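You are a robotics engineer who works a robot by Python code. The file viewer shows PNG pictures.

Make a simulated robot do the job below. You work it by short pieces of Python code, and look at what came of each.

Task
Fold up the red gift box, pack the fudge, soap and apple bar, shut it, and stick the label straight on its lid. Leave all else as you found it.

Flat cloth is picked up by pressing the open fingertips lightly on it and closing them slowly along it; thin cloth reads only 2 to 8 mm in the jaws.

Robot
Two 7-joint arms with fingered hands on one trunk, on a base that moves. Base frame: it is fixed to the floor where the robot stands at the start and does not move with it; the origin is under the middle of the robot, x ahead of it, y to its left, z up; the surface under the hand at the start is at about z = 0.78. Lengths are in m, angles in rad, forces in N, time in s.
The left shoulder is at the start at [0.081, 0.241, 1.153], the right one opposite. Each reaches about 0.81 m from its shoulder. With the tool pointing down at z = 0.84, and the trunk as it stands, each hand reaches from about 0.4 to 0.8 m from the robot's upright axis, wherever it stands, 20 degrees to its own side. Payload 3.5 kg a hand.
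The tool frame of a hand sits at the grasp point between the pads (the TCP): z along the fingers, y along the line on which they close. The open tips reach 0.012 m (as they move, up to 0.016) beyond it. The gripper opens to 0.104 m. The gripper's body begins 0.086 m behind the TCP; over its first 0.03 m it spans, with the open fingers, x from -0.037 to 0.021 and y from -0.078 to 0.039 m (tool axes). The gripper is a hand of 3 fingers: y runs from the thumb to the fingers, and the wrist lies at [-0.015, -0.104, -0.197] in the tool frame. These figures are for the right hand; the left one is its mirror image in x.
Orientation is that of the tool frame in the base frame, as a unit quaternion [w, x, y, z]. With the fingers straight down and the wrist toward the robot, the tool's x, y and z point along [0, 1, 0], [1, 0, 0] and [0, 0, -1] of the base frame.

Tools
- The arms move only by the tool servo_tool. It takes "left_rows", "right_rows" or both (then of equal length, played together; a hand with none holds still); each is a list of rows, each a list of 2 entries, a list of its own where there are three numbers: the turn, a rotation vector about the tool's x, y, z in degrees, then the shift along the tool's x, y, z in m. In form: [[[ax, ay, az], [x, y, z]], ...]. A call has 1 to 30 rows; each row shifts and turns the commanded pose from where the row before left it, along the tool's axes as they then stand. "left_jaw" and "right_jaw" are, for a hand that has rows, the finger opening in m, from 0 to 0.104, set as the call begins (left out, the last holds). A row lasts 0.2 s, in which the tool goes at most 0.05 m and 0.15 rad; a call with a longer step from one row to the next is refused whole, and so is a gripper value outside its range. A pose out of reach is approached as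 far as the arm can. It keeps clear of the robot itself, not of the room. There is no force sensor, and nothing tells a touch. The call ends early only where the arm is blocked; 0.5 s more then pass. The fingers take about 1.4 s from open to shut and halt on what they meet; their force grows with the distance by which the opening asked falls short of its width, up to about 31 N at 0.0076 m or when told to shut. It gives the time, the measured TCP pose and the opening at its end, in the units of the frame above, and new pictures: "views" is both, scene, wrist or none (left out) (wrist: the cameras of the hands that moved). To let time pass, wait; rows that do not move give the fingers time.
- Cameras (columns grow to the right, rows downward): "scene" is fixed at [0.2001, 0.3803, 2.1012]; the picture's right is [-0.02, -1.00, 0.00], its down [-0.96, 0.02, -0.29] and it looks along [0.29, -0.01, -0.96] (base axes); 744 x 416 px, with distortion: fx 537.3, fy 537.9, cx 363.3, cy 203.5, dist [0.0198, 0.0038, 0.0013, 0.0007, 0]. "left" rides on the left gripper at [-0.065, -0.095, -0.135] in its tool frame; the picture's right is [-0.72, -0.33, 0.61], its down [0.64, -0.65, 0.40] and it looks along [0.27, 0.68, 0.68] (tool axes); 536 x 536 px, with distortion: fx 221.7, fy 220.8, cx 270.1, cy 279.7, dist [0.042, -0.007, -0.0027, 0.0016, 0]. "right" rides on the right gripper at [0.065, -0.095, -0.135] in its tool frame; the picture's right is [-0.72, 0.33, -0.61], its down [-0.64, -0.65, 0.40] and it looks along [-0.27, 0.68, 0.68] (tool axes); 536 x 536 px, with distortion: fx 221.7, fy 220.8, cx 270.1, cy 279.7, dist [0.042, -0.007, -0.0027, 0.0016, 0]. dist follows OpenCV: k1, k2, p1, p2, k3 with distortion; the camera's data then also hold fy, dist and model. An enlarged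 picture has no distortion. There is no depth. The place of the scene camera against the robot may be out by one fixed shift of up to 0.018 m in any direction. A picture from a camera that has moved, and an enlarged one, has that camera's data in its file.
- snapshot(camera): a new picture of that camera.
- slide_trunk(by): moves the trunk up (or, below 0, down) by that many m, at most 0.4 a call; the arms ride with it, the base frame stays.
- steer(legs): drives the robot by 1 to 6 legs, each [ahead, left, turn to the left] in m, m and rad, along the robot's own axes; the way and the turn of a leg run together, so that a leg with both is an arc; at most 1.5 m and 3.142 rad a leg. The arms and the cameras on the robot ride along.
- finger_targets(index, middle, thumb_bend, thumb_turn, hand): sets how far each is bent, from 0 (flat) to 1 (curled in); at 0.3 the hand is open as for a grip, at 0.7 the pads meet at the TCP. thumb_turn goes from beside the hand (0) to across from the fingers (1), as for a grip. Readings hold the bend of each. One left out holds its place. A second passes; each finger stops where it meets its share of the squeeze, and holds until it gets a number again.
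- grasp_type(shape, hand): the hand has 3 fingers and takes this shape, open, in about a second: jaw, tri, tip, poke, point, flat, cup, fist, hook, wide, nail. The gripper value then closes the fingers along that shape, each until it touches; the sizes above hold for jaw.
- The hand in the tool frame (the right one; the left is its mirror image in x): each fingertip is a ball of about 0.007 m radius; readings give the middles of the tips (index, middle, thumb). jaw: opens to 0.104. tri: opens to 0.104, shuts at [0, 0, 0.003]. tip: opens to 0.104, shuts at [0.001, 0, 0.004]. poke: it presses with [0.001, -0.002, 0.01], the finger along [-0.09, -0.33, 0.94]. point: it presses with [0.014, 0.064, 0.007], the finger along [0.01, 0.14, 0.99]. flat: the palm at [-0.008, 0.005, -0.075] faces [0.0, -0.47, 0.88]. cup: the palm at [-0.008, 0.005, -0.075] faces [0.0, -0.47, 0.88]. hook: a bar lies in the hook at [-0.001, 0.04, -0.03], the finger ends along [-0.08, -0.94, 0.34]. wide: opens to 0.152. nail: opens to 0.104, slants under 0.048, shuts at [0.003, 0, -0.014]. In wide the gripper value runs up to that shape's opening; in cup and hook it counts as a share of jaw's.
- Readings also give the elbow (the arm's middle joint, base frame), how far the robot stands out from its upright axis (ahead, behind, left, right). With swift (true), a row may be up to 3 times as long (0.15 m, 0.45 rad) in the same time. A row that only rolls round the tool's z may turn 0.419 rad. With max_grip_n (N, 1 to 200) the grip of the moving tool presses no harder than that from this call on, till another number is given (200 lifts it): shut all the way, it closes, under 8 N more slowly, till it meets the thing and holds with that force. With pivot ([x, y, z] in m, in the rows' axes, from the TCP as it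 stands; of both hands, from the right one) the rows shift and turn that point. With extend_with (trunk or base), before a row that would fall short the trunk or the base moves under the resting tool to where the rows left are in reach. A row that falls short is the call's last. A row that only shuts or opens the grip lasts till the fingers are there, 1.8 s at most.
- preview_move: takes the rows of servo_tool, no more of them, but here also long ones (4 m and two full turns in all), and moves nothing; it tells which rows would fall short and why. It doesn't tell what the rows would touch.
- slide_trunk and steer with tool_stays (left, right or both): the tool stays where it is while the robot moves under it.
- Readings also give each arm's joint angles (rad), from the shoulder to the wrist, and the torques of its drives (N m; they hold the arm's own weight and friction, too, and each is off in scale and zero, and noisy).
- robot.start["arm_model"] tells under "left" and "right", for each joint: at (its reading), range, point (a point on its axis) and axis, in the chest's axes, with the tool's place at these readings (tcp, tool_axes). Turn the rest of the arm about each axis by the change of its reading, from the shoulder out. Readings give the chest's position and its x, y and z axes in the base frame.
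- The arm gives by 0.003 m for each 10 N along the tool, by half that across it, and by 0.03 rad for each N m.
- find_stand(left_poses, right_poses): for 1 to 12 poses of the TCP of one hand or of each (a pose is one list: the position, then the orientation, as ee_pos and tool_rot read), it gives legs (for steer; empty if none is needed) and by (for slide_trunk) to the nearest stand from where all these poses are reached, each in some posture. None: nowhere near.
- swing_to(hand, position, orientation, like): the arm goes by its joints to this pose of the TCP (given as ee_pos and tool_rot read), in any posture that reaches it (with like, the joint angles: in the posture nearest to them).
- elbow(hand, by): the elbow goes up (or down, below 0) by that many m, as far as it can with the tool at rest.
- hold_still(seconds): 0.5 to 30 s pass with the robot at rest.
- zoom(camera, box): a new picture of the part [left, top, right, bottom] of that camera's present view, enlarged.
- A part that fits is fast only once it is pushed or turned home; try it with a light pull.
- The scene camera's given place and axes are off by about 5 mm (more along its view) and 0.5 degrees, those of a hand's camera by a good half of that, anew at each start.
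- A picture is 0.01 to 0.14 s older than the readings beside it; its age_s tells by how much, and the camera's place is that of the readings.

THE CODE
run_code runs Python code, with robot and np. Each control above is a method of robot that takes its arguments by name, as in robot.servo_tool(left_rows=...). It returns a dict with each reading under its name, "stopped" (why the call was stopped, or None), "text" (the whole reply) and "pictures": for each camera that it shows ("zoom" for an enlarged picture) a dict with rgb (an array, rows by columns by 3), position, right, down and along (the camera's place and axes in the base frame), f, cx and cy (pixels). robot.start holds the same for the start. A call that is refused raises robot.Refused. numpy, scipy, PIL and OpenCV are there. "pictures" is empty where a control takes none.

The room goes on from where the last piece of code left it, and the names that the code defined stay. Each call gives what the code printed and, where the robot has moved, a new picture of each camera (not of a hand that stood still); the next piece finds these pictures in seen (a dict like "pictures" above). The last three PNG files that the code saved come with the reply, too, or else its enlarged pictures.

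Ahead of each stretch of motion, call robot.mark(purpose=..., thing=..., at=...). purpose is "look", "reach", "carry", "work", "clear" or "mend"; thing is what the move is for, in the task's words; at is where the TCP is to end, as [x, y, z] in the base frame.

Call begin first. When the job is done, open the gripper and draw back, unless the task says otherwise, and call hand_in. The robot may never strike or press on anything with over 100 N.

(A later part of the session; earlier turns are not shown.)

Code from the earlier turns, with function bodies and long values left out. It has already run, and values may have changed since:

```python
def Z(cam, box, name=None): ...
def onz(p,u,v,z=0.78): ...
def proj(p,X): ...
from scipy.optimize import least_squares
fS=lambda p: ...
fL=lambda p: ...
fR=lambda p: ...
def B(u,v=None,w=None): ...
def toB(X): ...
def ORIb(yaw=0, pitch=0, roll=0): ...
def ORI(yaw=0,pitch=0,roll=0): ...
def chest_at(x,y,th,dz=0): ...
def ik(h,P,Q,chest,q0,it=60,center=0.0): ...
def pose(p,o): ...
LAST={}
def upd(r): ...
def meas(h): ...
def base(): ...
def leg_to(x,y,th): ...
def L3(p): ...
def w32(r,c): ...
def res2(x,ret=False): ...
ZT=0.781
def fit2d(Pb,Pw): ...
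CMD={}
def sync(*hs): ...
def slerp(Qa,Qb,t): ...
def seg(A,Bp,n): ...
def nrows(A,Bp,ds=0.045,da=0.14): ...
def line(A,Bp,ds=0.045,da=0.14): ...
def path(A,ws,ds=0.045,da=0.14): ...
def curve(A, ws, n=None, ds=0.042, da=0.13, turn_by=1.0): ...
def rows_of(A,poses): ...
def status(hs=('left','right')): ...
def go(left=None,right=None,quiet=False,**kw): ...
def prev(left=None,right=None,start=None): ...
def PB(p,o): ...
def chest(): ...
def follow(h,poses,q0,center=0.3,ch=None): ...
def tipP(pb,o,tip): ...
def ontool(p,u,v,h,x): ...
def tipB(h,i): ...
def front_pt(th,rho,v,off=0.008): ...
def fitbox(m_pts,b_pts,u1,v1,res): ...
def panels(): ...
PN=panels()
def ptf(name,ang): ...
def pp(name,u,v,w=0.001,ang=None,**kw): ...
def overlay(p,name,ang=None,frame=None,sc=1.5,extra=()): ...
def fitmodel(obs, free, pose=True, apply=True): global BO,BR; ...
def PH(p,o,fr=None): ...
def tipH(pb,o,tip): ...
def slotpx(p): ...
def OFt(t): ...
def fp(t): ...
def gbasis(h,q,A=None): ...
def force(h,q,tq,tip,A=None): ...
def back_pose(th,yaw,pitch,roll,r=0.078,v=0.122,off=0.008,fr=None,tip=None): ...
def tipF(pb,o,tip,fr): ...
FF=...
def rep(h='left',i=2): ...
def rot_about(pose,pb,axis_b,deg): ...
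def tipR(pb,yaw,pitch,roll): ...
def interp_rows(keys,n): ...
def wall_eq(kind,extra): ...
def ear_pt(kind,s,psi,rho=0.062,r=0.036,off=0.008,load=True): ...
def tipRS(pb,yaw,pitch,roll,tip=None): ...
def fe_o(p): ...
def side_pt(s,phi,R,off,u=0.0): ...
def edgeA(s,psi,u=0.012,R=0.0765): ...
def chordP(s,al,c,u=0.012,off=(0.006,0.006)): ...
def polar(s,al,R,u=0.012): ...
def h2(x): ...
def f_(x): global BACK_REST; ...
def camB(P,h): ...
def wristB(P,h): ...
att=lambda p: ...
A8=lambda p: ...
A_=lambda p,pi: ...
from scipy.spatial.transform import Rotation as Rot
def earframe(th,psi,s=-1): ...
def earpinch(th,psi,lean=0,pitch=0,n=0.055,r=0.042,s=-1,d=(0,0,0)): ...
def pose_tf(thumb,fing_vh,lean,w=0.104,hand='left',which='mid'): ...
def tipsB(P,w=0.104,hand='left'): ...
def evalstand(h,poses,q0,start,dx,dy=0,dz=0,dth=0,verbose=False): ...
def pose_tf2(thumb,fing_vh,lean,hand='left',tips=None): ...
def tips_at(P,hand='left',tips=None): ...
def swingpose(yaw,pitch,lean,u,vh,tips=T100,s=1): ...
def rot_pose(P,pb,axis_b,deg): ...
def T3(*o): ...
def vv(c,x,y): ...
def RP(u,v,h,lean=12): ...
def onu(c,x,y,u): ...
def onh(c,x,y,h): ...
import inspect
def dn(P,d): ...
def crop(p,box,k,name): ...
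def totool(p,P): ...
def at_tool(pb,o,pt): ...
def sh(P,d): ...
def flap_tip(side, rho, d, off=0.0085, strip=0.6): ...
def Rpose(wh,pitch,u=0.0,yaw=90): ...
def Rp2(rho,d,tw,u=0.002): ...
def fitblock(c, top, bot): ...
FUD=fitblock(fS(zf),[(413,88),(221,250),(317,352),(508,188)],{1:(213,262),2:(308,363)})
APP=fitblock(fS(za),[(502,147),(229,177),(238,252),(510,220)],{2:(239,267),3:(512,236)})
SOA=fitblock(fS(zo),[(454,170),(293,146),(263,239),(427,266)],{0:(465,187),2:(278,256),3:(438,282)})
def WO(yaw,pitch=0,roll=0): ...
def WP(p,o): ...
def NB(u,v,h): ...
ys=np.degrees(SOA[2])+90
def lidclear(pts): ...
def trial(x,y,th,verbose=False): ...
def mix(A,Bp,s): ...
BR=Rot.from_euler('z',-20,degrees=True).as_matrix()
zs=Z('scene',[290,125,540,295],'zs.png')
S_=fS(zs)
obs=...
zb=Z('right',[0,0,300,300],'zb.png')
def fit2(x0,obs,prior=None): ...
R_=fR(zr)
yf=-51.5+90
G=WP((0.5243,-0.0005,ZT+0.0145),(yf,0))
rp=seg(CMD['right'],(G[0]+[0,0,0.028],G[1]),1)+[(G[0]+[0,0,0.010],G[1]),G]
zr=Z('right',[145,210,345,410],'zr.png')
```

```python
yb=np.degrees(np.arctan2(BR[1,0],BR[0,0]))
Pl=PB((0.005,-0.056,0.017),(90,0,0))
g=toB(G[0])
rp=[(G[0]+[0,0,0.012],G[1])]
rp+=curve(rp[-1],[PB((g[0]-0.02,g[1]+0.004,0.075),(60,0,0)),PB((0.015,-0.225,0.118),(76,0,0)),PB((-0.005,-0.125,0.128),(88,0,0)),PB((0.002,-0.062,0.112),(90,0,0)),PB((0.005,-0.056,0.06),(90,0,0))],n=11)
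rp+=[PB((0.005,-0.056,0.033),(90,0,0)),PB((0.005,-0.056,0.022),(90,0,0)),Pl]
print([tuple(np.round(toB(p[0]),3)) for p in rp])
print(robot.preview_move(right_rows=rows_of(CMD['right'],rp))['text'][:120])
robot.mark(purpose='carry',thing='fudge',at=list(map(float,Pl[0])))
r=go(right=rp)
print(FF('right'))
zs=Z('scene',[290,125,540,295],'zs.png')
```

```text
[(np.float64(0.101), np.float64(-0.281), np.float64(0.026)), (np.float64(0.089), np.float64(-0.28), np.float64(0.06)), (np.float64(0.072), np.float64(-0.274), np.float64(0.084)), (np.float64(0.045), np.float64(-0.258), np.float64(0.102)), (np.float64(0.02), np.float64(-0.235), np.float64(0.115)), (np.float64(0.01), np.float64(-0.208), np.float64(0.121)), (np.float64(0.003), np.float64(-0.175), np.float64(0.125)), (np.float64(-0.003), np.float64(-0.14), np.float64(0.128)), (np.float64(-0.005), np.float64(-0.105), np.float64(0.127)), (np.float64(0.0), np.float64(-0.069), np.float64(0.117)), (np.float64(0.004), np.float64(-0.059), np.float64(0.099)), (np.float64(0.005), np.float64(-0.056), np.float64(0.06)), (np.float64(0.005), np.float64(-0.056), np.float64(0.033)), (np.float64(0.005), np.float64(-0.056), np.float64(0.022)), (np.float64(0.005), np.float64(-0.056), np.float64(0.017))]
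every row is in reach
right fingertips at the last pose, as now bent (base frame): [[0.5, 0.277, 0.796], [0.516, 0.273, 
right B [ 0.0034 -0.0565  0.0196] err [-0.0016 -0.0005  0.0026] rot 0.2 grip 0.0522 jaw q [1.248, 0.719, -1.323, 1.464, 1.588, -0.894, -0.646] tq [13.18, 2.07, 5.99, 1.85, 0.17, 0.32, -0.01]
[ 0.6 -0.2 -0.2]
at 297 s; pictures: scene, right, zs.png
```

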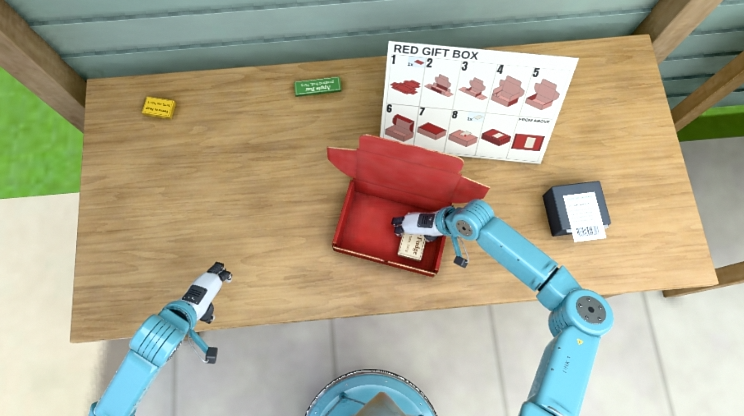

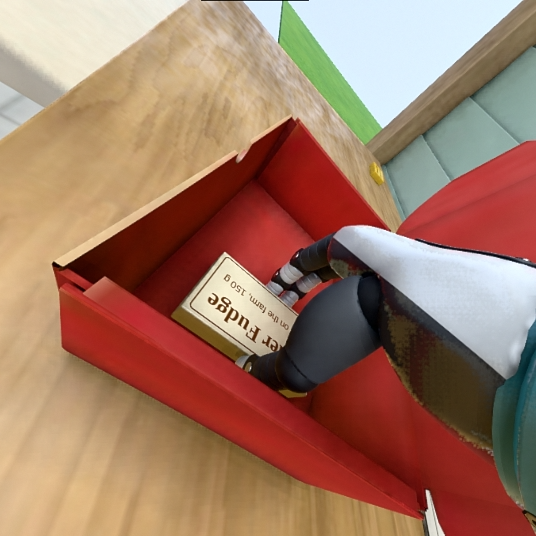

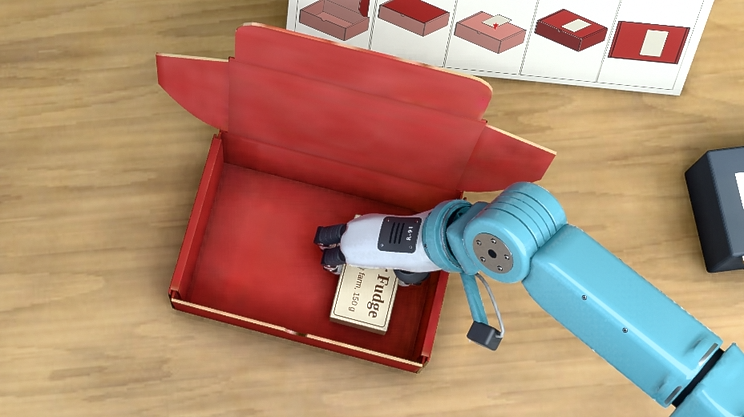

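```python
Rpark=WP((0.27,0.09,0.96),(45,0))
rp=[sh(Pl,(0,0,0.0)),sh(Pl,(0,0,0.004))]
rp+=curve(rp[-1],[PB((0.002,-0.055,0.085),(90,0,0)),PB((-0.04,-0.075,0.135),(86,0,0)),Rpark],n=10)
robot.mark(purpose='clear',thing='fudge',at=list(map(float,Rpark[0])))
r=go(right=rp,right_jaw=0.066)
def lidclear(pts):
    best=9
    for a,b in zip(pts[2:6],pts[3:7]):
        for t in np.linspace(0,1,6):
            q=toB(a+(b-a)*t)
            for (hv,h0,h1) in [(0.115,0.08,0.31),(0.184,0.12,0.23)]:
                hh=np.clip(q[2],h0,h1); c=np.array([0.0825+0.08*hh,np.clip(q[1],-hv,hv),hh]); best=min(best,np.linalg.norm(q-c))
    return best
def run(h,keys,A,q,st,v=True):
    ch=chest_at(st[0],st[1],np.radians(st[2])); res=[]
    for K in keys:
        out=follow(h,path(A,[K]),q,ch=ch); q=out[-1][0]; A=K
        res.append((max(o[1] for o in out),min(o[2] for o in out),min(lidclear(o[3]) for o in out)))
        if v: print('  ',np.round(res[-1],3),np.round(q,2))
    return q,res
def ride(P,s0,s1):
    Rr=Rot.from_euler('z',s1[2]-s0[2],degrees=True).as_matrix()
    return (np.array([s1[0],s1[1],0])+Rr@(P[0]-np.array([s0[0],s0[1],0])),Rr@P[1])
s0=(base()[0],base()[1],np.degrees(base()[2]))
for sA in [(0.08,0.70,-25),(0.09,0.66,-22)]:
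    A=ride(CMD['left'],s0,sA); print(sA,np.round(A[0],3))
    keys=[WP((SOA[0],SOA[1],0.86),(ys,0)),WP((SOA[0],SOA[1],0.793),(ys,0)),WP((SOA[0]-0.05,SOA[1]-0.04,0.88),(ys-8,0)),WP((0.62,0.68,0.90),(-50,0)),PB((-0.04,0.2,0.125),(-70,0,0)),PB((-0.022,0.061,0.12),(-90,0,0)),PB((-0.022,0.061,0.014),(-90,0,0))]
    q,_=run('left',keys,A,LAST['left_joint angles'],sA)
```

```text
right B [-0.1404 -0.2029  0.1771] err [ 0.0283  0.0635 -0.0019] rot 5.6 grip 0.0653 jaw q [1.407, 1.543, -1.22, 2.508, 1.475, -0.951, 0.18] tq [5.48, 2.52, 4.95, 0.4, -0.04, 0.54, 0.03]
(0.08, 0.7, -25) [0.586 0.789 0.95 ]
   [0.    0.265 0.433] [ 1.08  0.97 -0.75  1.13  0.97 -1.    0.29]
   [0.    0.963 0.505] [ 0.97  0.87 -0.7   1.    0.93 -0.87  0.23]
   [0.    0.945 0.466] [ 1.    1.07 -0.74  1.45  1.   -1.06  0.37]
   [0.    0.397 0.31 ] [ 1.13  1.01 -1.03  2.12  0.95 -1.18  0.6 ]
   [0.    0.418 0.182] [ 1.35  0.49 -1.25  1.83  1.14 -1.14  0.2 ]
   [0.    0.375 0.113] [ 1.41 -0.03 -1.22  1.13  1.35 -1.14 -0.4 ]
   [0.    0.312 0.103] [ 1.21 -0.09 -1.19  0.95  1.24 -1.01 -0.59]
(0.09, 0.66, -22) [0.59  0.775 0.95 ]
   [0.    0.268 0.419] [ 1.08  0.96 -0.73  1.1   1.01 -0.99  0.19]
   [0.    0.927 0.505] [ 0.98  0.86 -0.67  0.96  0.97 -0.86  0.12]
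   [0.    0.955 0.466] [ 0.98  1.07 -0.71  1.44  1.04 -1.05  0.28]
   [0.    0.357 0.31 ] [ 1.08  1.06 -0.99  2.16  0.99 -1.15  0.54]
   [0.    0.367 0.182] [ 1.33  0.54 -1.25  1.93  1.16 -1.15  0.19]
   [0.    0.445 0.113] [ 1.4   0.04 -1.25  1.31  1.35 -1.14 -0.33]
   [0.    0.398 0.103] [ 1.18 -0.   -1.23  1.15  1.22 -1.03 -0.51]
at 301 s; pictures: scene, right
```

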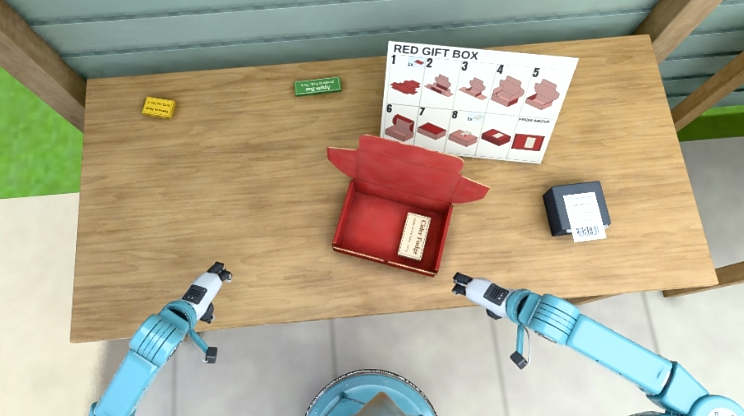

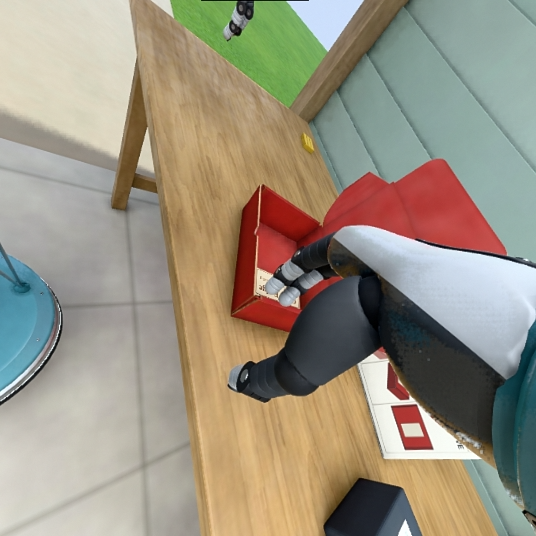

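```python
sync('left','right')
sA=(0.085,0.67,-23)
leg=leg_to(sA[0],sA[1],np.radians(sA[2])); print(leg)
robot.mark(purpose='reach',thing='soap',at=[float(SOA[0]),float(SOA[1]),0.793])
r=robot.steer(legs=[leg]); upd(r); sync('left','right'); print(r['stopped'],base(),np.round(CMD['left'][0],3))
Sh=WP((SOA[0]-0.005,SOA[1],ZT+0.07),(ys,0))
lp=curve(CMD['left'],[WP((SOA[0]-0.08,SOA[1]-0.02,ZT+0.115),(ys-6,0)),Sh],n=8)
print(robot.preview_move(left_rows=rows_of(CMD['left'],lp))['text'][:120])
```

```text
[0.09258972949288177, 0.3338087510882872, -0.4654257279586958]
None [ 0.0806  0.6768 -0.389 ] [0.582 0.784 0.95 ]
every row is in reach
left fingertips at the last pose, as now bent (base frame): [[0.898, 0.89, 0.847], [0.901, 0.907,
at 303 s; pictures: scene, right, left
```

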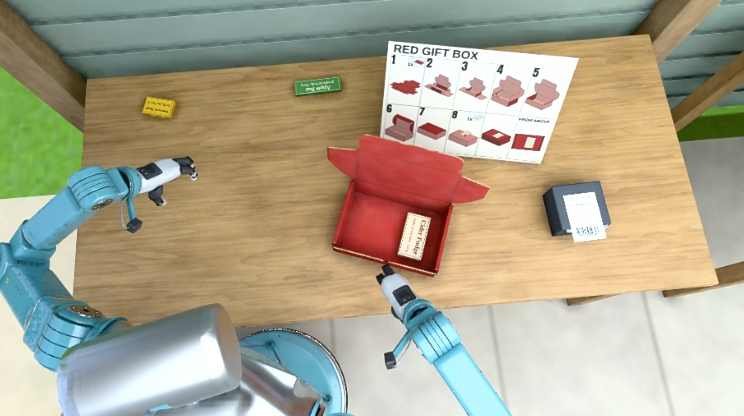

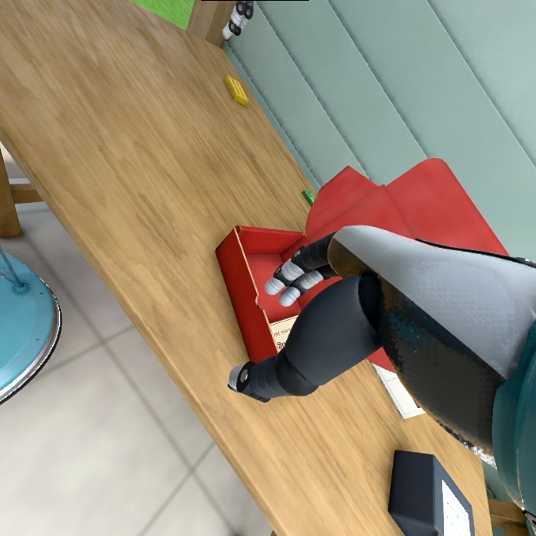

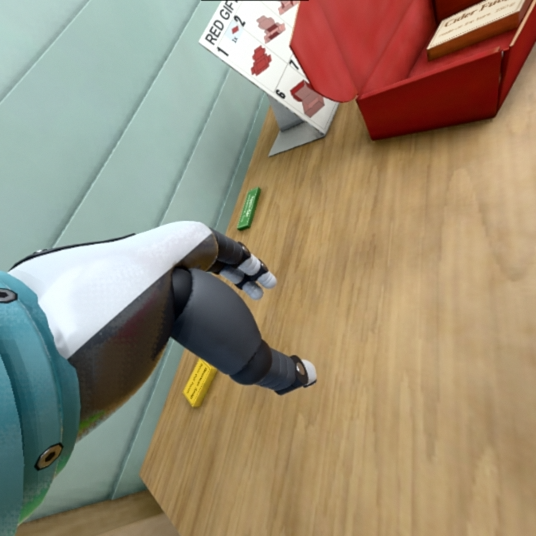

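```python
r=go(left=lp)
zl=Z('left',[210,250,360,400],'zl.png')
```

```text
left B [0.164  0.6788 0.0682] err [-0.     -0.0022 -0.0018] rot 0.4 grip 0.0691 jaw q [0.913, 0.75, -0.253, 1.094, 0.714, -1.155, 0.044] tq [11.23, 6.49, 3.3, 3.45, -0.11, 0.58, 0.06]
at 305 s; pictures: scene, left, zl.png
```

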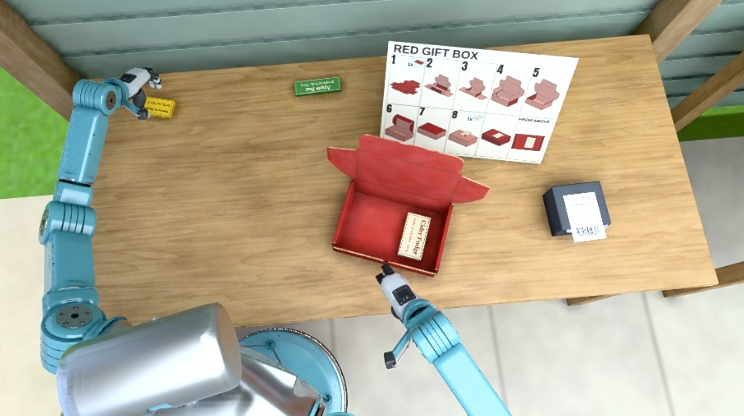

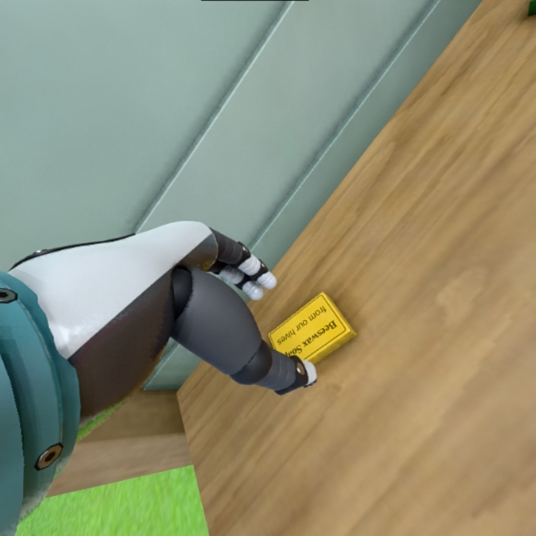

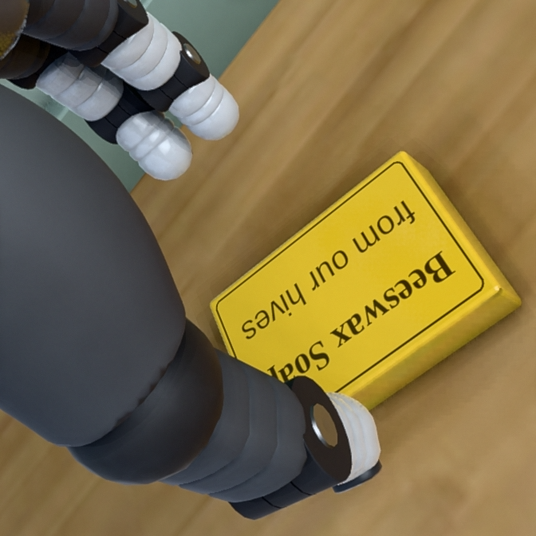

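```python
L_=fL(zl)
SOA2=fit2(SOA,[(L_,0,1,402,150),(L_,1,1,209,302),(L_,3,1,501,289),(L_,3,0,523,303)])
ys=np.degrees(SOA2[2])+90
G=WP((SOA2[0],SOA2[1],ZT+0.0135),(ys,0))
assert np.linalg.norm(SOA2[:2]-SOA[:2])<0.012
lp=[(G[0]+[0,0,0.03],G[1]),(G[0]+[0,0,0.010],G[1]),G]
r=go(left=lp)
r=go(left=[G],left_jaw=0.0,max_grip_n=14)
print(LAST['t'],LAST['left_fingertips'],FF('left'))
zl=Z('left',[200,220,360,380],'zl.png')
```

```text
c [0.8634 0.9043] ang -101.3 size [0.0746 0.0474 0.0162] rms mm 0.16
left B [0.1696 0.6818 0.0126] err [ 0.0008 -0.0012 -0.0009] rot 0.2 grip 0.0691 jaw q [0.897, 0.688, -0.265, 0.927, 0.705, -0.995, -0.031] tq [11.54, 6.23, 3.09, 3.9, -0.06, 0.51, 0.1]
left B [0.1694 0.682  0.0128] err [ 0.0006 -0.001  -0.0007] rot 0.1 grip 0.0431 jaw q [0.897, 0.688, -0.265, 0.929, 0.705, -0.995, -0.03] tq [11.8, 6.14, 3.17, 3.71, 0.03, 0.65, 0.05]
307.7 [[-0.0054, 0.0266, 0.0039], [0.0113, 0.0276, 0.0035], [-0.0009, -0.0306, 0.0036]] [ 1.8  0.4 -1.7]
at 308 s; pictures: scene, left, zl.png
```

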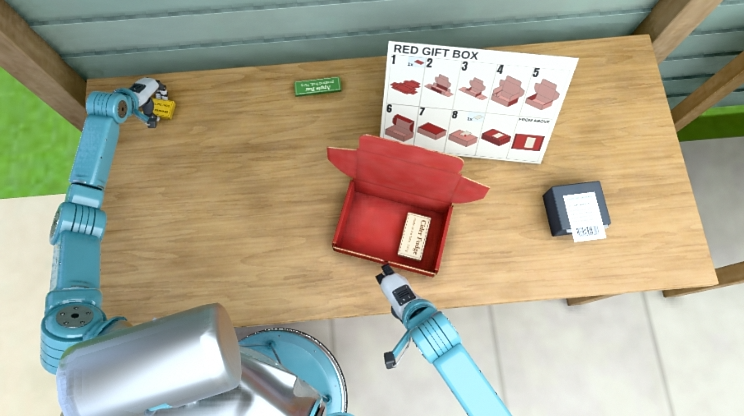

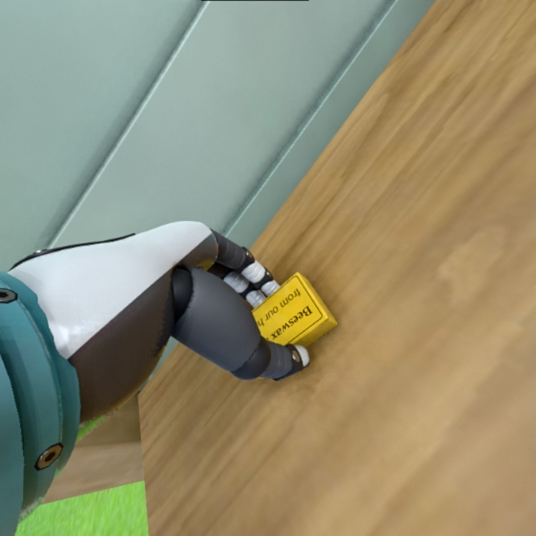

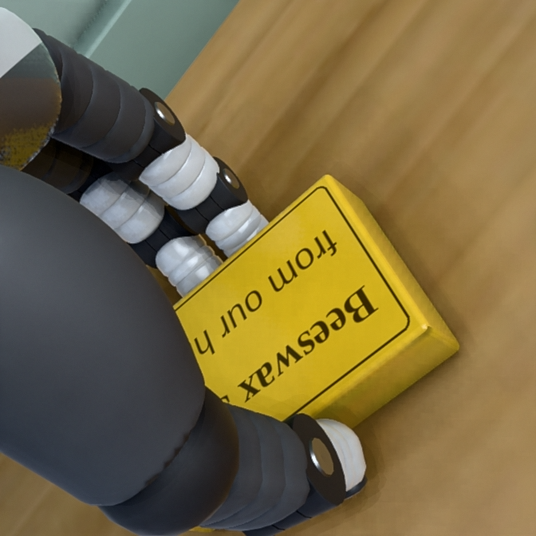

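```python
Pl=PB((-0.020,0.059,0.0155),(-90,0,0))
lp=[(G[0]+[0,0,0.012],G[1])]
lp+=curve(lp[-1],[WP((G[0][0]-0.04,G[0][1]-0.035,0.86),(ys-6,0)),WP((0.63,0.69,0.905),(-52,0)),PB((-0.035,0.21,0.13),(-74,0,0)),PB((-0.024,0.078,0.118),(-89,0,0)),PB((-0.020,0.059,0.06),(-90,0,0))],ds=0.044)
lp+=[PB((-0.020,0.059,0.032),(-90,0,0)),PB((-0.020,0.059,0.021),(-90,0,0)),Pl]
print(len(lp),[tuple(float(x) for x in np.round(toB(p[0]),3)) for p in lp[-9:]])
print(robot.preview_move(left_rows=rows_of(CMD['left'],lp))['text'][:120])
robot.mark(purpose='carry',thing='soap',at=list(map(float,Pl[0])))
r=go(left=lp)
print(FF('left'))
zs=Z('scene',[290,125,540,295],'zs.png')
```

```text
23 [(-0.035, 0.217, 0.13), (-0.034, 0.175, 0.129), (-0.03, 0.128, 0.126), (-0.026, 0.09, 0.121), (-0.022, 0.069, 0.106), (-0.02, 0.059, 0.06), (-0.02, 0.059, 0.032), (-0.02, 0.059, 0.021), (-0.02, 0.059, 0.015)]
every row is in reach
left fingertips at the last pose, as now bent (base frame): [[0.492, 0.336, 0.792], [0.508, 0.33, 
left B [-0.0196  0.0594  0.0149] err [ 0.0004  0.0004 -0.0006] rot 0.1 grip 0.0406 jaw q [1.232, -0.042, -1.285, 1.04, 1.311, -0.983, -0.559] tq [13.39, -2.22, 3.98, 2.54, 0.35, 0.45, 0.07]
[ 0.2 -0.6 -1.2]
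at 313 s; pictures: scene, left, zs.png
```

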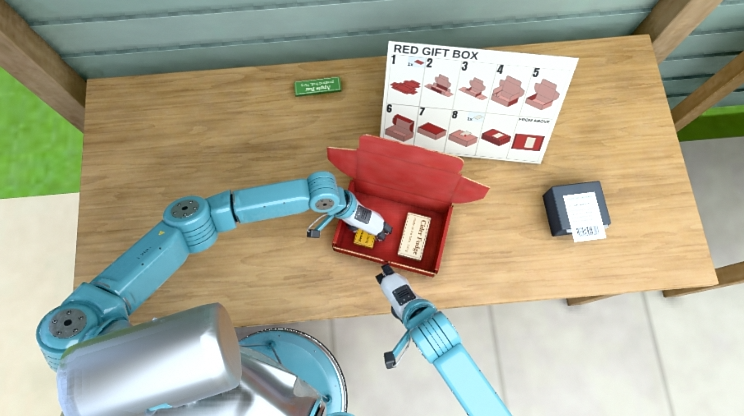

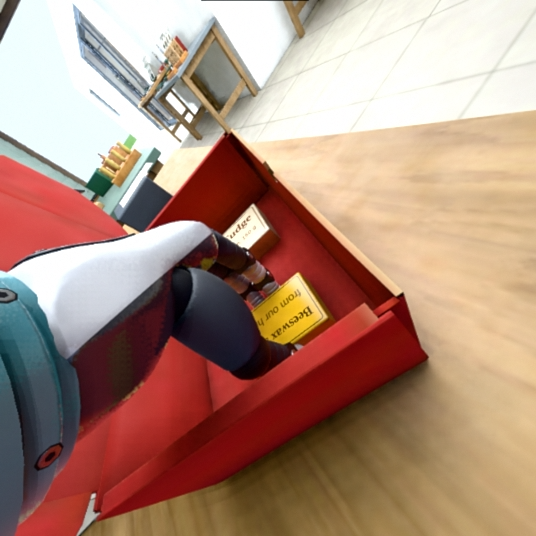

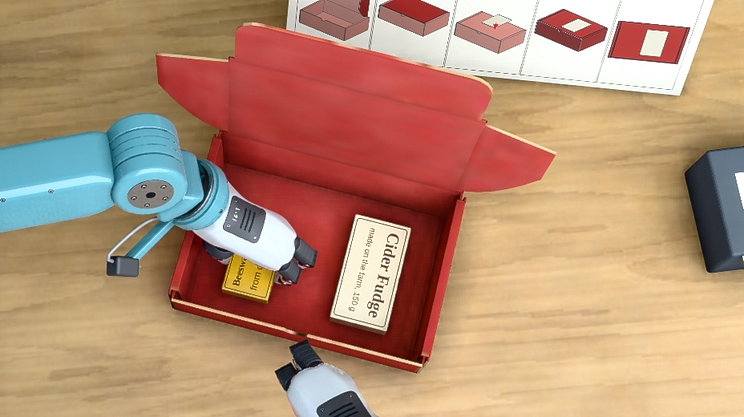

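```python
ya=np.degrees(APP[2])+90
sAm=(base()[0],base()[1],np.degrees(base()[2]))
Lp=WP((0.74,0.66,0.89),(-8,0))
keys=[PB((-0.024,0.066,0.11),(-90,0,0)),PB((-0.03,0.2,0.13),(-72,0,0)),WP((0.64,0.64,0.905),(-42,0)),Lp]
qA,_=run('left',keys,CMD['left'],LAST['left_joint angles'],sAm)
for sB in [(0.085,0.55,-48),(0.085,0.52,-42),(0.09,0.58,-52)]:
    q=qA; worst=9
    for t in np.linspace(0.15,1,7):
        st=np.array(sAm)*(1-t)+np.array(sB)*t
        o=follow('left',[Lp],q,ch=chest_at(st[0],st[1],np.radians(st[2])))[-1]; q=o[0]; worst=min(worst,o[2])
    print(sB,'margin in transit',round(worst,3),np.round(q,2))
    run('left',[WP((0.87,0.53,0.86),(2,0)),WP((APP[0],APP[1],0.85),(ya,0)),WP((APP[0],APP[1],0.793),(ya,0))],Lp,q,sB)
```

```text
[0.    0.352 0.105] [ 1.37 -0.   -1.22  1.21  1.33 -1.14 -0.4 ]
   [0.    0.533 0.123] [ 1.35  0.48 -1.23  1.8   1.22 -1.15  0.08]
   [0.    0.512 0.187] [ 1.27  0.86 -1.16  2.    0.89 -1.24  0.75]
   [0.    0.565 0.242] [ 1.32  0.7  -1.18  1.65  0.68 -1.41  1.12]
(0.085, 0.55, -48) margin in transit 0.372 [ 0.81  1.98 -1.16  2.14  0.82 -0.74  1.45]
   [0.    0.473 0.152] [ 0.88  1.18 -0.72  1.46  0.71 -1.25  1.12]
   [0.    0.762 0.145] [ 1.13  0.92 -0.82  1.06  0.6  -1.22  1.02]
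   [0.    0.842 0.136] [ 1.04  0.83 -0.77  0.93  0.53 -1.1   1.02]
(0.085, 0.52, -42) margin in transit 0.424 [ 0.7   1.89 -1.    2.09  0.87 -0.75  1.35]
   [0.    0.525 0.152] [ 0.98  1.07 -0.76  1.4   0.67 -1.25  1.03]
   [0.    0.77  0.139] [ 1.19  0.8  -0.84  0.98  0.58 -1.2   0.95]
   [0.    0.803 0.13 ] [ 1.11  0.71 -0.78  0.84  0.49 -1.07  0.94]
(0.09, 0.58, -52) margin in transit 0.321 [ 0.87  2.02 -1.24  2.19  0.78 -0.78  1.53]
   [0.    0.424 0.152] [ 0.84  1.25 -0.72  1.51  0.72 -1.25  1.2 ]
   [0.    0.745 0.15 ] [ 1.09  0.98 -0.81  1.11  0.61 -1.25  1.09]
   [0.    0.817 0.141] [ 1.    0.89 -0.76  0.99  0.54 -1.13  1.1 ]
at 313 s; pictures: none, as the robot has not moved
```

```python
lp=[Pl,sh(Pl,(0,0,0.004))]
lp+=curve(lp[-1],[PB((-0.021,0.059,0.085),(-90,0,0)),PB((-0.028,0.11,0.128),(-84,0,0)),PB((-0.03,0.22,0.13),(-68,0,0)),WP((0.64,0.645,0.905),(-42,0)),Lp],ds=0.045)
print(len(lp),robot.preview_move(left_rows=rows_of(CMD['left'],lp))['text'][:60])
robot.mark(purpose='reach',thing='apple bar',at=[float(APP[0]),float(APP[1]),0.793])
r=go(left=lp,left_jaw=0.06)
sB=(0.085,0.55,-48)
leg=leg_to(sB[0],sB[1],np.radians(sB[2])); print(leg)
r=robot.steer(legs=[leg],tool_stays='left'); upd(r); sync('left','right'); print(r['stopped'],base(),np.round(CMD['left'][0],3),LAST['left_elbow']); status()
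zs=Z('scene',[290,125,540,295],'zs.png')
```

```text
18 every row is in reach
left fingertips at the last pose, as n
left B [0.1196 0.4163 0.1078] err [-0.0003  0.0026 -0.0012] rot 0.3 grip 0.0595 jaw q [1.267, 0.712, -1.119, 1.672, 0.656, -1.429, 1.096] tq [12.17, 2.11, 5.13, 1.44, -0.67, 0.32, 0.05]
[0.07727758808846669, -0.10259277094702866, -0.4487580409572782]
None [ 0.0878  0.5461 -0.85  ] [0.743 0.655 0.888] [0.5019, 0.8775, 1.2314]
left B [0.124  0.4098 0.1074] err [0. 0. 0.] rot 0.0 grip 0.0595 jaw q [0.927, 1.983, -1.264, 2.145, 0.813, -0.757, 1.414] tq [1.65, 7.57, 4.9, -0.93, -0.43, 0.08, 0.02]
right B [-0.2978 -0.2773  0.1777] err [0. 0. 0.] rot 0.0 grip 0.0653 jaw q [1.407, 1.543, -1.222, 2.506, 1.471, -0.949, 0.18] tq [5.32, 2.37, 4.86, 0.69, -0.07, 0.48, 0.06]
at 322 s; pictures: scene, right, left, zs.png
```

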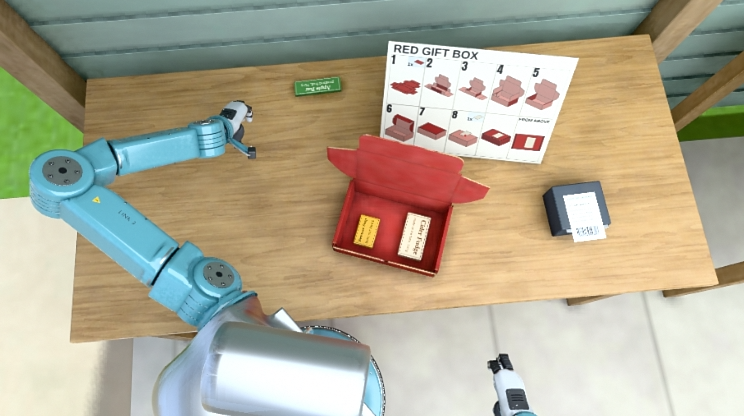

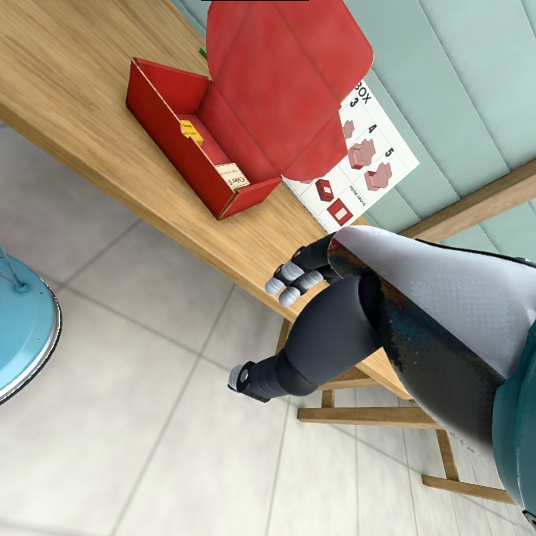

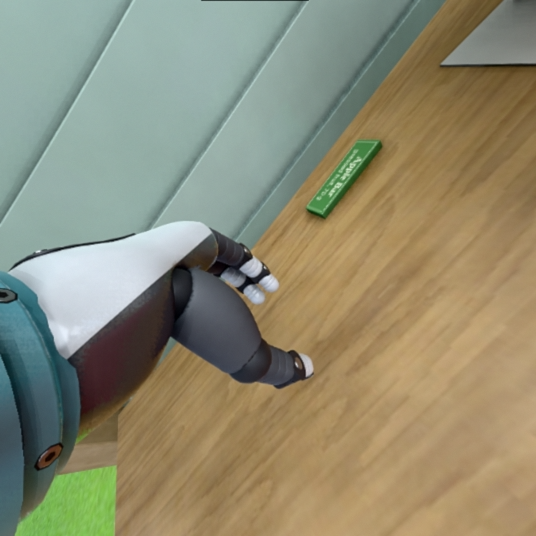

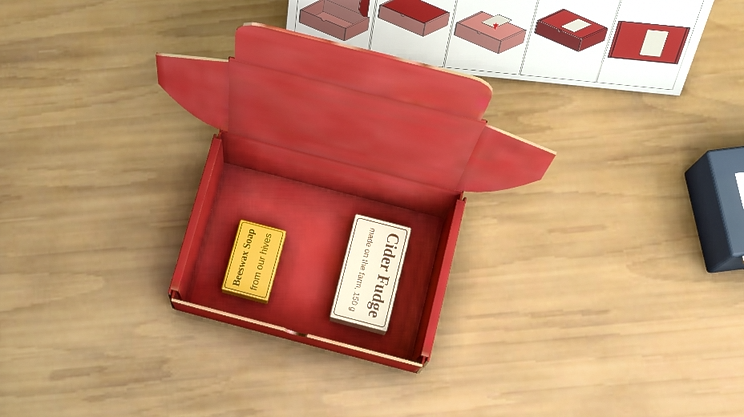

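```python
S_=fS(zs)
print('fudge',[np.round(toB(onz(S_,x,y,ZT+0.023))[:2],4).tolist() for x,y in [(356,214),(411,228),(386,331),(331,315)]])
print('soap',[np.round(toB(onz(S_,x,y,ZT+0.0185))[:2],4).tolist() for x,y in [(242,220),(286,231),(266,299),(222,287)]])
zl=Z('left',[290,120,400,230],'zl.png')
ya=np.degrees(APP[2])+90
ex=np.array([-np.sin(np.radians(ya)),np.cos(np.radians(ya)),0])
Ah=WP(np.array([APP[0]-0.004,APP[1],ZT+0.062])+0.019*ex,(ya,0))
lp=curve(CMD['left'],[WP((0.86,0.545,0.872),(2,0)),Ah],n=7)
print(robot.preview_move(left_rows=rows_of(CMD['left'],lp))['text'][:60])
r=go(left=lp)
print(LAST['left_elbow'])
zl2=Z('left',[230,200,400,370],'zl2.png')
```

```text
fudge [[0.0545, -0.0287], [0.0545, -0.0859], [-0.0547, -0.0855], [-0.0532, -0.0291]]
soap [[0.0197, 0.0818], [0.0201, 0.0357], [-0.0532, 0.0375], [-0.0527, 0.0832]]
every row is in reach
left fingertips at the last pose, as n
left B [0.3295 0.3066 0.06  ] err [ 0.0013 -0.0009 -0.002 ] rot 0.1 grip 0.0595 jaw q [1.141, 1.066, -1.011, 1.169, 0.73, -1.161, 1.134] tq [10.24, 6.3, 4.46, 1.06, -0.64, 0.31, 0.1]
[0.6106, 0.6989, 1.0711]
at 324 s; pictures: scene, left, zl.png, zl2.png
```

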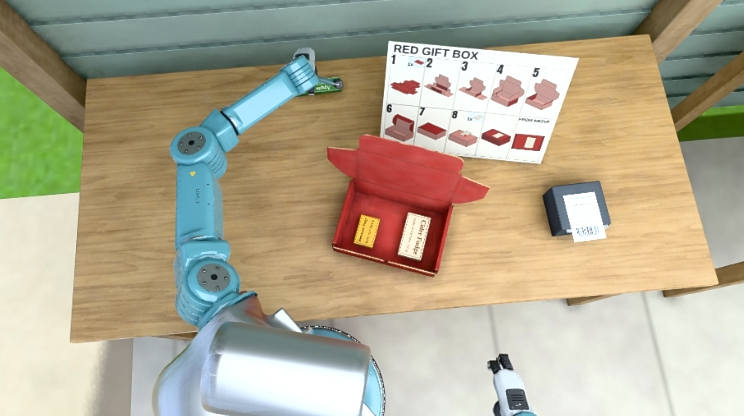

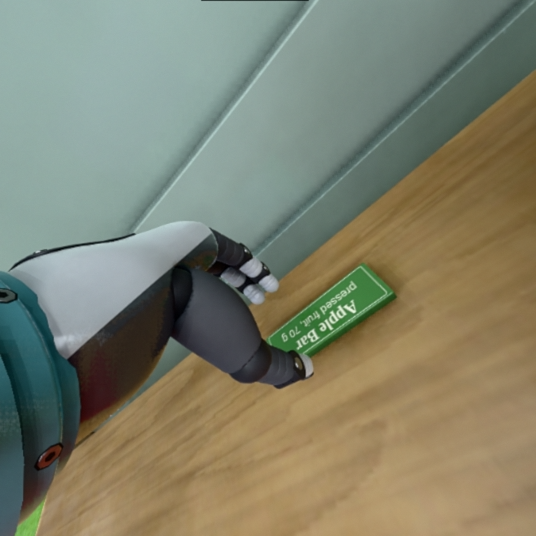

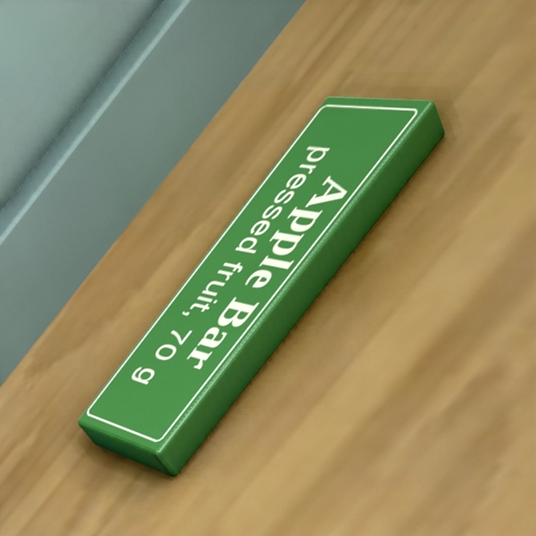

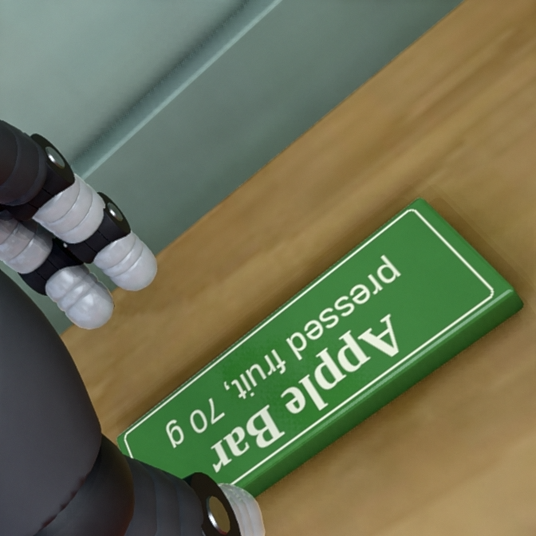

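```python
La=fL(zl); Lb=fL(zl2)
APP2=fit2(APP,[(Lb,0,1,417,198),(Lb,1,1,116,439),(Lb,3,1,512,291),(Lb,3,0,525,305),(La,0,1,328,97),(La,1,1,79,421),(La,2,1,159,455),(La,2,0,174,479),(La,3,1,433,100),(La,3,0,446,135)])
assert np.linalg.norm(APP2[:2]-APP[:2])<0.012
ya=np.degrees(APP2[2])+90; ex=np.array([-np.sin(np.radians(ya)),np.cos(np.radians(ya)),0])
G=WP(np.array([APP2[0],APP2[1],ZT+0.0135])+0.020*ex,(ya,0))
lp=[(G[0]+[0,0,0.026],G[1]),(G[0]+[0,0,0.009],G[1]),G]
r=go(left=lp)
r=go(left=[G],left_jaw=0.0,max_grip_n=16)
print(LAST['t'],LAST['left_fingertips'],FF('left'))
zl=Z('left',[210,190,400,380],'zl.png')
```

```text
c [0.9161 0.4821] ang -84.2 size [0.1239 0.0383 0.013 ] rms mm 0.46
left B [0.3305 0.3116 0.014 ] err [-0.0013 -0.0001  0.0005] rot 0.4 grip 0.0595 jaw q [1.077, 1.005, -1.018, 1.052, 0.698, -1.04, 1.143] tq [10.24, 6.18, 4.34, 0.56, -0.56, 0.3, 0.02]
left B [0.3306 0.3117 0.0135] err [-0.0012  0.      0.    ] rot 0.4 grip 0.0346 jaw q [1.077, 1.005, -1.018, 1.051, 0.698, -1.04, 1.143] tq [10.71, 6.13, 4.6, 0.82, -0.56, 0.29, 0.04]
326.6 [[-0.0052, 0.0232, 0.0046], [0.0111, 0.0231, 0.0049], [0.0005, -0.0268, 0.0026]] [ 1.8  0.5 -1.8]
at 327 s; pictures: scene, left, zl.png
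```

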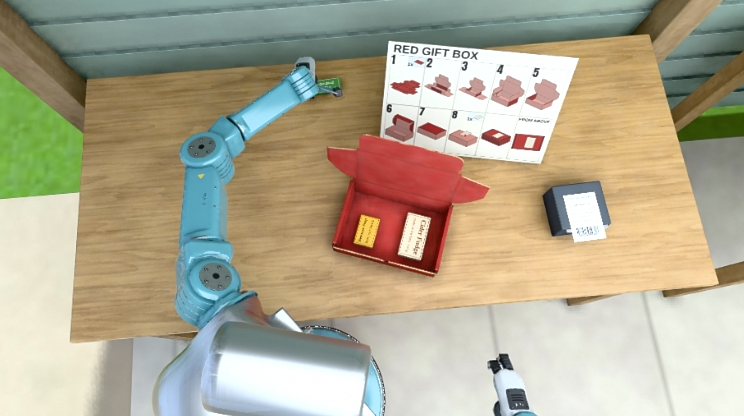

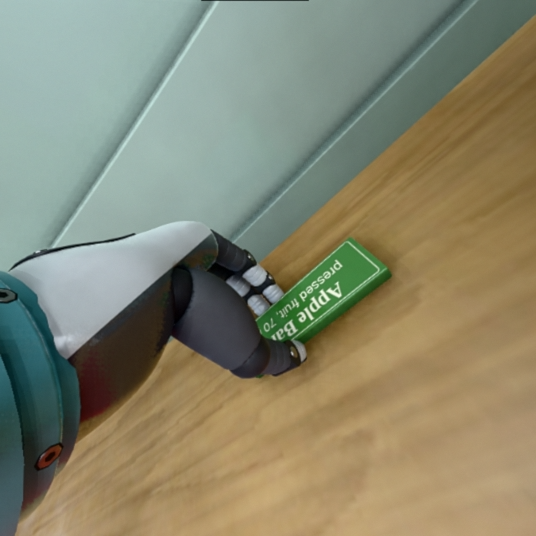

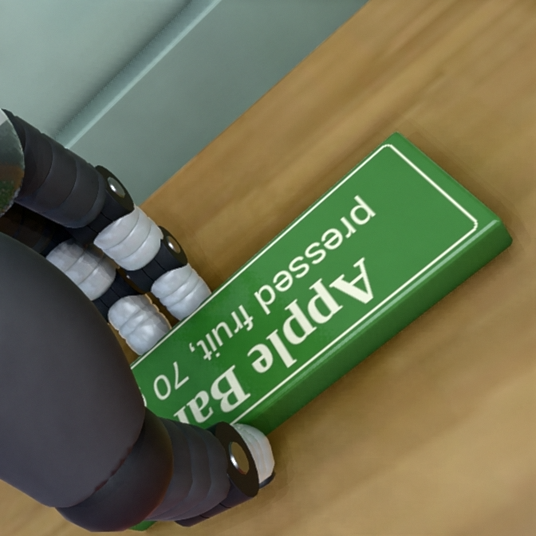

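```python
for k in ['back','lid','tuck','dustR','front']: print(k,PN[k])
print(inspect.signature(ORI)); print(np.round(BR.T@ORI(90,0,20),2))
```

```text
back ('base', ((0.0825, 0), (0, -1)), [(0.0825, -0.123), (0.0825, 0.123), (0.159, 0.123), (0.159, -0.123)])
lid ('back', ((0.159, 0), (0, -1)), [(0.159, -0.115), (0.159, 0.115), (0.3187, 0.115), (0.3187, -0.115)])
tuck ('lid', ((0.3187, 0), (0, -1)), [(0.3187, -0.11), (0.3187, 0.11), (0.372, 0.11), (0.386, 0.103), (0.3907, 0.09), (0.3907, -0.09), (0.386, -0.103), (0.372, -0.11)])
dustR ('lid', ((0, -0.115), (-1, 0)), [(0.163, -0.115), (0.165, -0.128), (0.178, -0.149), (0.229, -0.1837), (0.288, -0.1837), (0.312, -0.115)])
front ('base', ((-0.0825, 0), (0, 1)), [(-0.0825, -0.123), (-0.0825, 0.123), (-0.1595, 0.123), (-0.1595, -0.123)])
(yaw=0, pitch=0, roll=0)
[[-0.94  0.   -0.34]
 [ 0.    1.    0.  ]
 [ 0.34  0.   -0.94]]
at 327 s; pictures: none, as the robot has not moved
```

```python
HG=np.array([0.0886,0,0.0773]); PHI0=94.6; LL=0.1597; WD=0.115
def lidax(phi):
    p=np.radians(phi); return np.array([-np.cos(p),0,np.sin(p)]),np.array([-np.sin(p),0,-np.cos(p)])
def LP(phi,r,n,v):
    e,nn=lidax(phi); return HG+r*e+n*nn+np.array([0,v,0])
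def two(hand,Tb,Fb,zh,Tt,Ft):
    # pose with tool point Tt at box point Tb, Ft toward Fb, tool z near zh
    a=np.array(Ft)-np.array(Tt); a/=np.linalg.norm(a); b=np.array(Fb)-np.array(Tb); b/=np.linalg.norm(b)
    def fr(a,z):
        z=np.array(z,float); z=z-a*(a@z); z/=np.linalg.norm(z); return np.c_[np.cross(a,z),a,z]
    R=BR@fr(b,zh)@fr(a,(0,0,1)).T
    return (B(Tb)-R@np.array(Tt),R)
def tips(hand,op=0.06):
    m=1 if hand=='right' else -1; y=op/2+0.007
    return np.array([0,-y-0.0005,0.003]),np.array([-0.011*m,y,0.004]),np.array([-0.0025*m,y,0.004])
def thumb_on_flap(al,s,off):
    a=np.radians(al); return WD+s*np.cos(a)+off*np.sin(a), s*np.sin(a)-off*np.cos(a)
def P1(hand,al,off,nf,s=0.048,r=0.116,dr=0.010,lean=25,phi=PHI0,lift=0):
    sg=-1 if hand=='right' else 1; Tt,Mt,_=tips(hand); D=np.linalg.norm(Mt-Tt)
    w,n=thumb_on_flap(al,s,off); wf=w-np.sqrt(D*D-(n-nf)**2-dr*dr)
    l=np.radians(lean)
    return two(hand,LP(phi,r+lift,n,sg*w),LP(phi,r+dr+lift,nf,sg*wf),(np.sin(l),0,-np.cos(l)),Tt,Mt)
def P3(hand,phi,al,s=0.042,r=0.112,dr=0.010,nf=-0.0085,off=0.0085,dw=0,tilt=0.5):
    sg=-1 if hand=='right' else 1; Tt,_,Ft=tips(hand); D=np.linalg.norm(Ft-Tt)
    w,n=thumb_on_flap(al,s,off); wf=w-np.sqrt(D*D-(n-nf)**2-dr*dr); e,nn=lidax(phi)
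    return two(hand,LP(phi,r,n,sg*(w+dw)),LP(phi,r+dr,nf,sg*(wf+dw)),0.7*np.array([0,-sg,0])+0.6*nn-tilt*e,Tt,Ft)
def tuckpt(phi,tau,t,off=0,v=0):
    a=np.radians(tau); return LP(phi,LL+t*np.cos(a)+off*np.sin(a),t*np.sin(a)-off*np.cos(a),v)
def P2(tau,pitch,t=0.05,v=-0.02,yaw=0):
    return at_tool(tuckpt(PHI0,tau,t,0,v),(yaw,pitch,0),(0,0,0.0035))
def ypr(P):
    R=BR.T@P[1]; return np.round([np.degrees(np.arctan2(R[1,1],R[0,1])),np.degrees(np.arcsin(R[2,1])),np.degrees(np.arcsin(R[2,0]))])
yb=np.degrees(np.arctan2(BR[1,0],BR[0,0]))
for h in ('right','left'):
    K1=[P1(h,0,0.026,0.018,lift=0.045),P1(h,0,0.026,0.018),P1(h,0,0.017,0.0085),P1(h,45,0.013,0.0085),P1(h,105,0.0085,0.02)]
    K3=[P3(h,PHI0,45,off=0.02,nf=-0.02),P3(h,PHI0,100),P3(h,65,100),P3(h,33,100)]
    if h=='right':
        K2=[sh(P2(0,10),(0,0,0.04)),P2(0,20),P2(45,65),P2(85,80),P2(115,80)]
        K4=[at_tool(tuckpt(33,50,0.05,0.015,-0.03),(90,15,-15),(-0.011,0.037,0.004)),at_tool(tuckpt(24,98,0.05,0.008,-0.03),(90,15,-15),(-0.011,0.037,0.004))]
        keys=K1+[sh(K1[-1],(-0.02,0,0.07))]+K2+[sh(K2[-1],(-0.04,-0.2,0.08))]+K3+K4
    else: keys=K1+[sh(K1[-1],(-0.02,0.05,0.07))]+K3+[P3(h,0,100,dw=0.028)]
    if h=='right':
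        for K in keys: print(np.round(toB(K[0]),3),ypr(K),'wrist',np.round(wristB(K,h),3))
    for uu in (-0.45,-0.48):
        p=B((uu,0,0)); st=(p[0],p[1],yb)
        A=ride(CMD['right'],(base()[0],base()[1],np.degrees(base()[2])),st) if h=='right' else PB((-0.02,0.06,0.12),(-90,0,0))
        q0=LAST['right_joint angles'] if h=='right' else [1.2,0.6,-1.1,1.8,1.3,-1.2,-0.2]
        q,res=run(h,keys,A,q0,st,v=False); print(h,uu,np.round(st,3),'err',[round(float(x[0]),3) for x in res],'\n   margin',[round(float(x[1]),2) for x in res])
```

```text
[ 0.101 -0.137  0.243] [134.   8. -23.] wrist [ 0.143 -0.275  0.414]
[ 0.098 -0.137  0.199] [134.   8. -23.] wrist [ 0.139 -0.275  0.37 ]
[ 0.097 -0.131  0.198] [117.   6. -26.] wrist [ 0.09  -0.274  0.37 ]
[ 0.075 -0.121  0.2  ] [ 85.   4. -25.] wrist [-0.005 -0.23   0.378]
[ 0.058 -0.074  0.202] [ 75.   3. -24.] wrist [-0.035 -0.168  0.382]
[ 0.038 -0.074  0.272] [ 75.   3. -24.] wrist [-0.055 -0.168  0.452]
[ 0.105 -0.02   0.33 ] [ 0. 10.  0.] wrist [-0.032 -0.035  0.506]
[ 0.104 -0.02   0.29 ] [-0. 20.  0.] wrist [-0.061 -0.035  0.439]
[ 0.066 -0.02   0.276] [ 0. 65.  0.] wrist [-0.157 -0.035  0.265]
[ 0.049 -0.02   0.245] [ 0. 80.  0.] wrist [-0.163 -0.035  0.177]
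[ 0.051 -0.02   0.22 ] [ 0. 80.  0.] wrist [-0.161 -0.035  0.151]
[ 0.011 -0.22   0.3  ] [ 0. 80.  0.] wrist [-0.201 -0.235  0.231]
[ 0.102 -0.128  0.197] [61.  8. 61.] wrist [ 0.206 -0.315  0.261]
[ 0.083 -0.091  0.198] [46.  7. 64.] wrist [ 0.137 -0.3    0.257]
[ 0.024 -0.091  0.179] [53. 26. 36.] wrist [ 0.042 -0.3    0.258]
[-0.02  -0.091  0.13 ] [72. 42.  5.] wrist [-0.047 -0.3    0.205]
[-0.107 -0.067  0.156] [ 94.  14. -15.] wrist [-0.134 -0.218  0.317]
[-0.088 -0.067  0.088] [ 94.  14. -15.] wrist [-0.116 -0.218  0.25 ]
right -0.45 [  0.076   0.425 -16.508] err [0.0, 0.0, 0.0, 0.0, 0.0, 0.0, 0.0, 0.0, 0.0, 0.0, 0.0, 0.039, 0.061, 1.182, 1.244, 1.329, 1.22, 1.213] 
   margin [0.08, 0.33, 0.42, 0.53, 0.43, 0.39, 0.39, 0.36, 0.16, 0.37, 0.53, 0.0, 0.0, 0.0, 0.0, 0.0, 0.0, 0.0]
right -0.48 [  0.047   0.434 -16.508] err [0.0, 0.0, 0.0, 0.0, 0.0, 0.0, 0.0, 0.0, 0.0, 0.0, 0.0, 0.0, 0.04, 0.004, 0.0, 0.0, 0.0, 0.0] 
   margin [0.09, 0.26, 0.36, 0.65, 0.56, 0.51, 0.43, 0.41, 0.27, 0.45, 0.61, 0.03, 0.01, 0.17, 0.52, 0.66, 0.14, 0.21]
left -0.45 [  0.076   0.425 -16.508] err [0.0, 0.0, 0.0, 0.0, 0.0, 0.0, 0.009, 1.181, 1.243, 1.328, 1.25] 
   margin [0.28, 0.33, 0.42, 0.53, 0.43, 0.36, 0.04, 0.0, 0.0, 0.0, 0.0]
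left -0.48 [  0.047   0.434 -16.508] err [0.0, 0.0, 0.0, 0.0, 0.0, 0.0, 0.041, 0.004, 0.0, 0.0, 0.0] 
   margin [0.22, 0.27, 0.37, 0.65, 0.56, 0.48, 0.12, 0.16, 0.52, 0.66, 0.66]
at 327 s; pictures: none, as the robot has not moved
```

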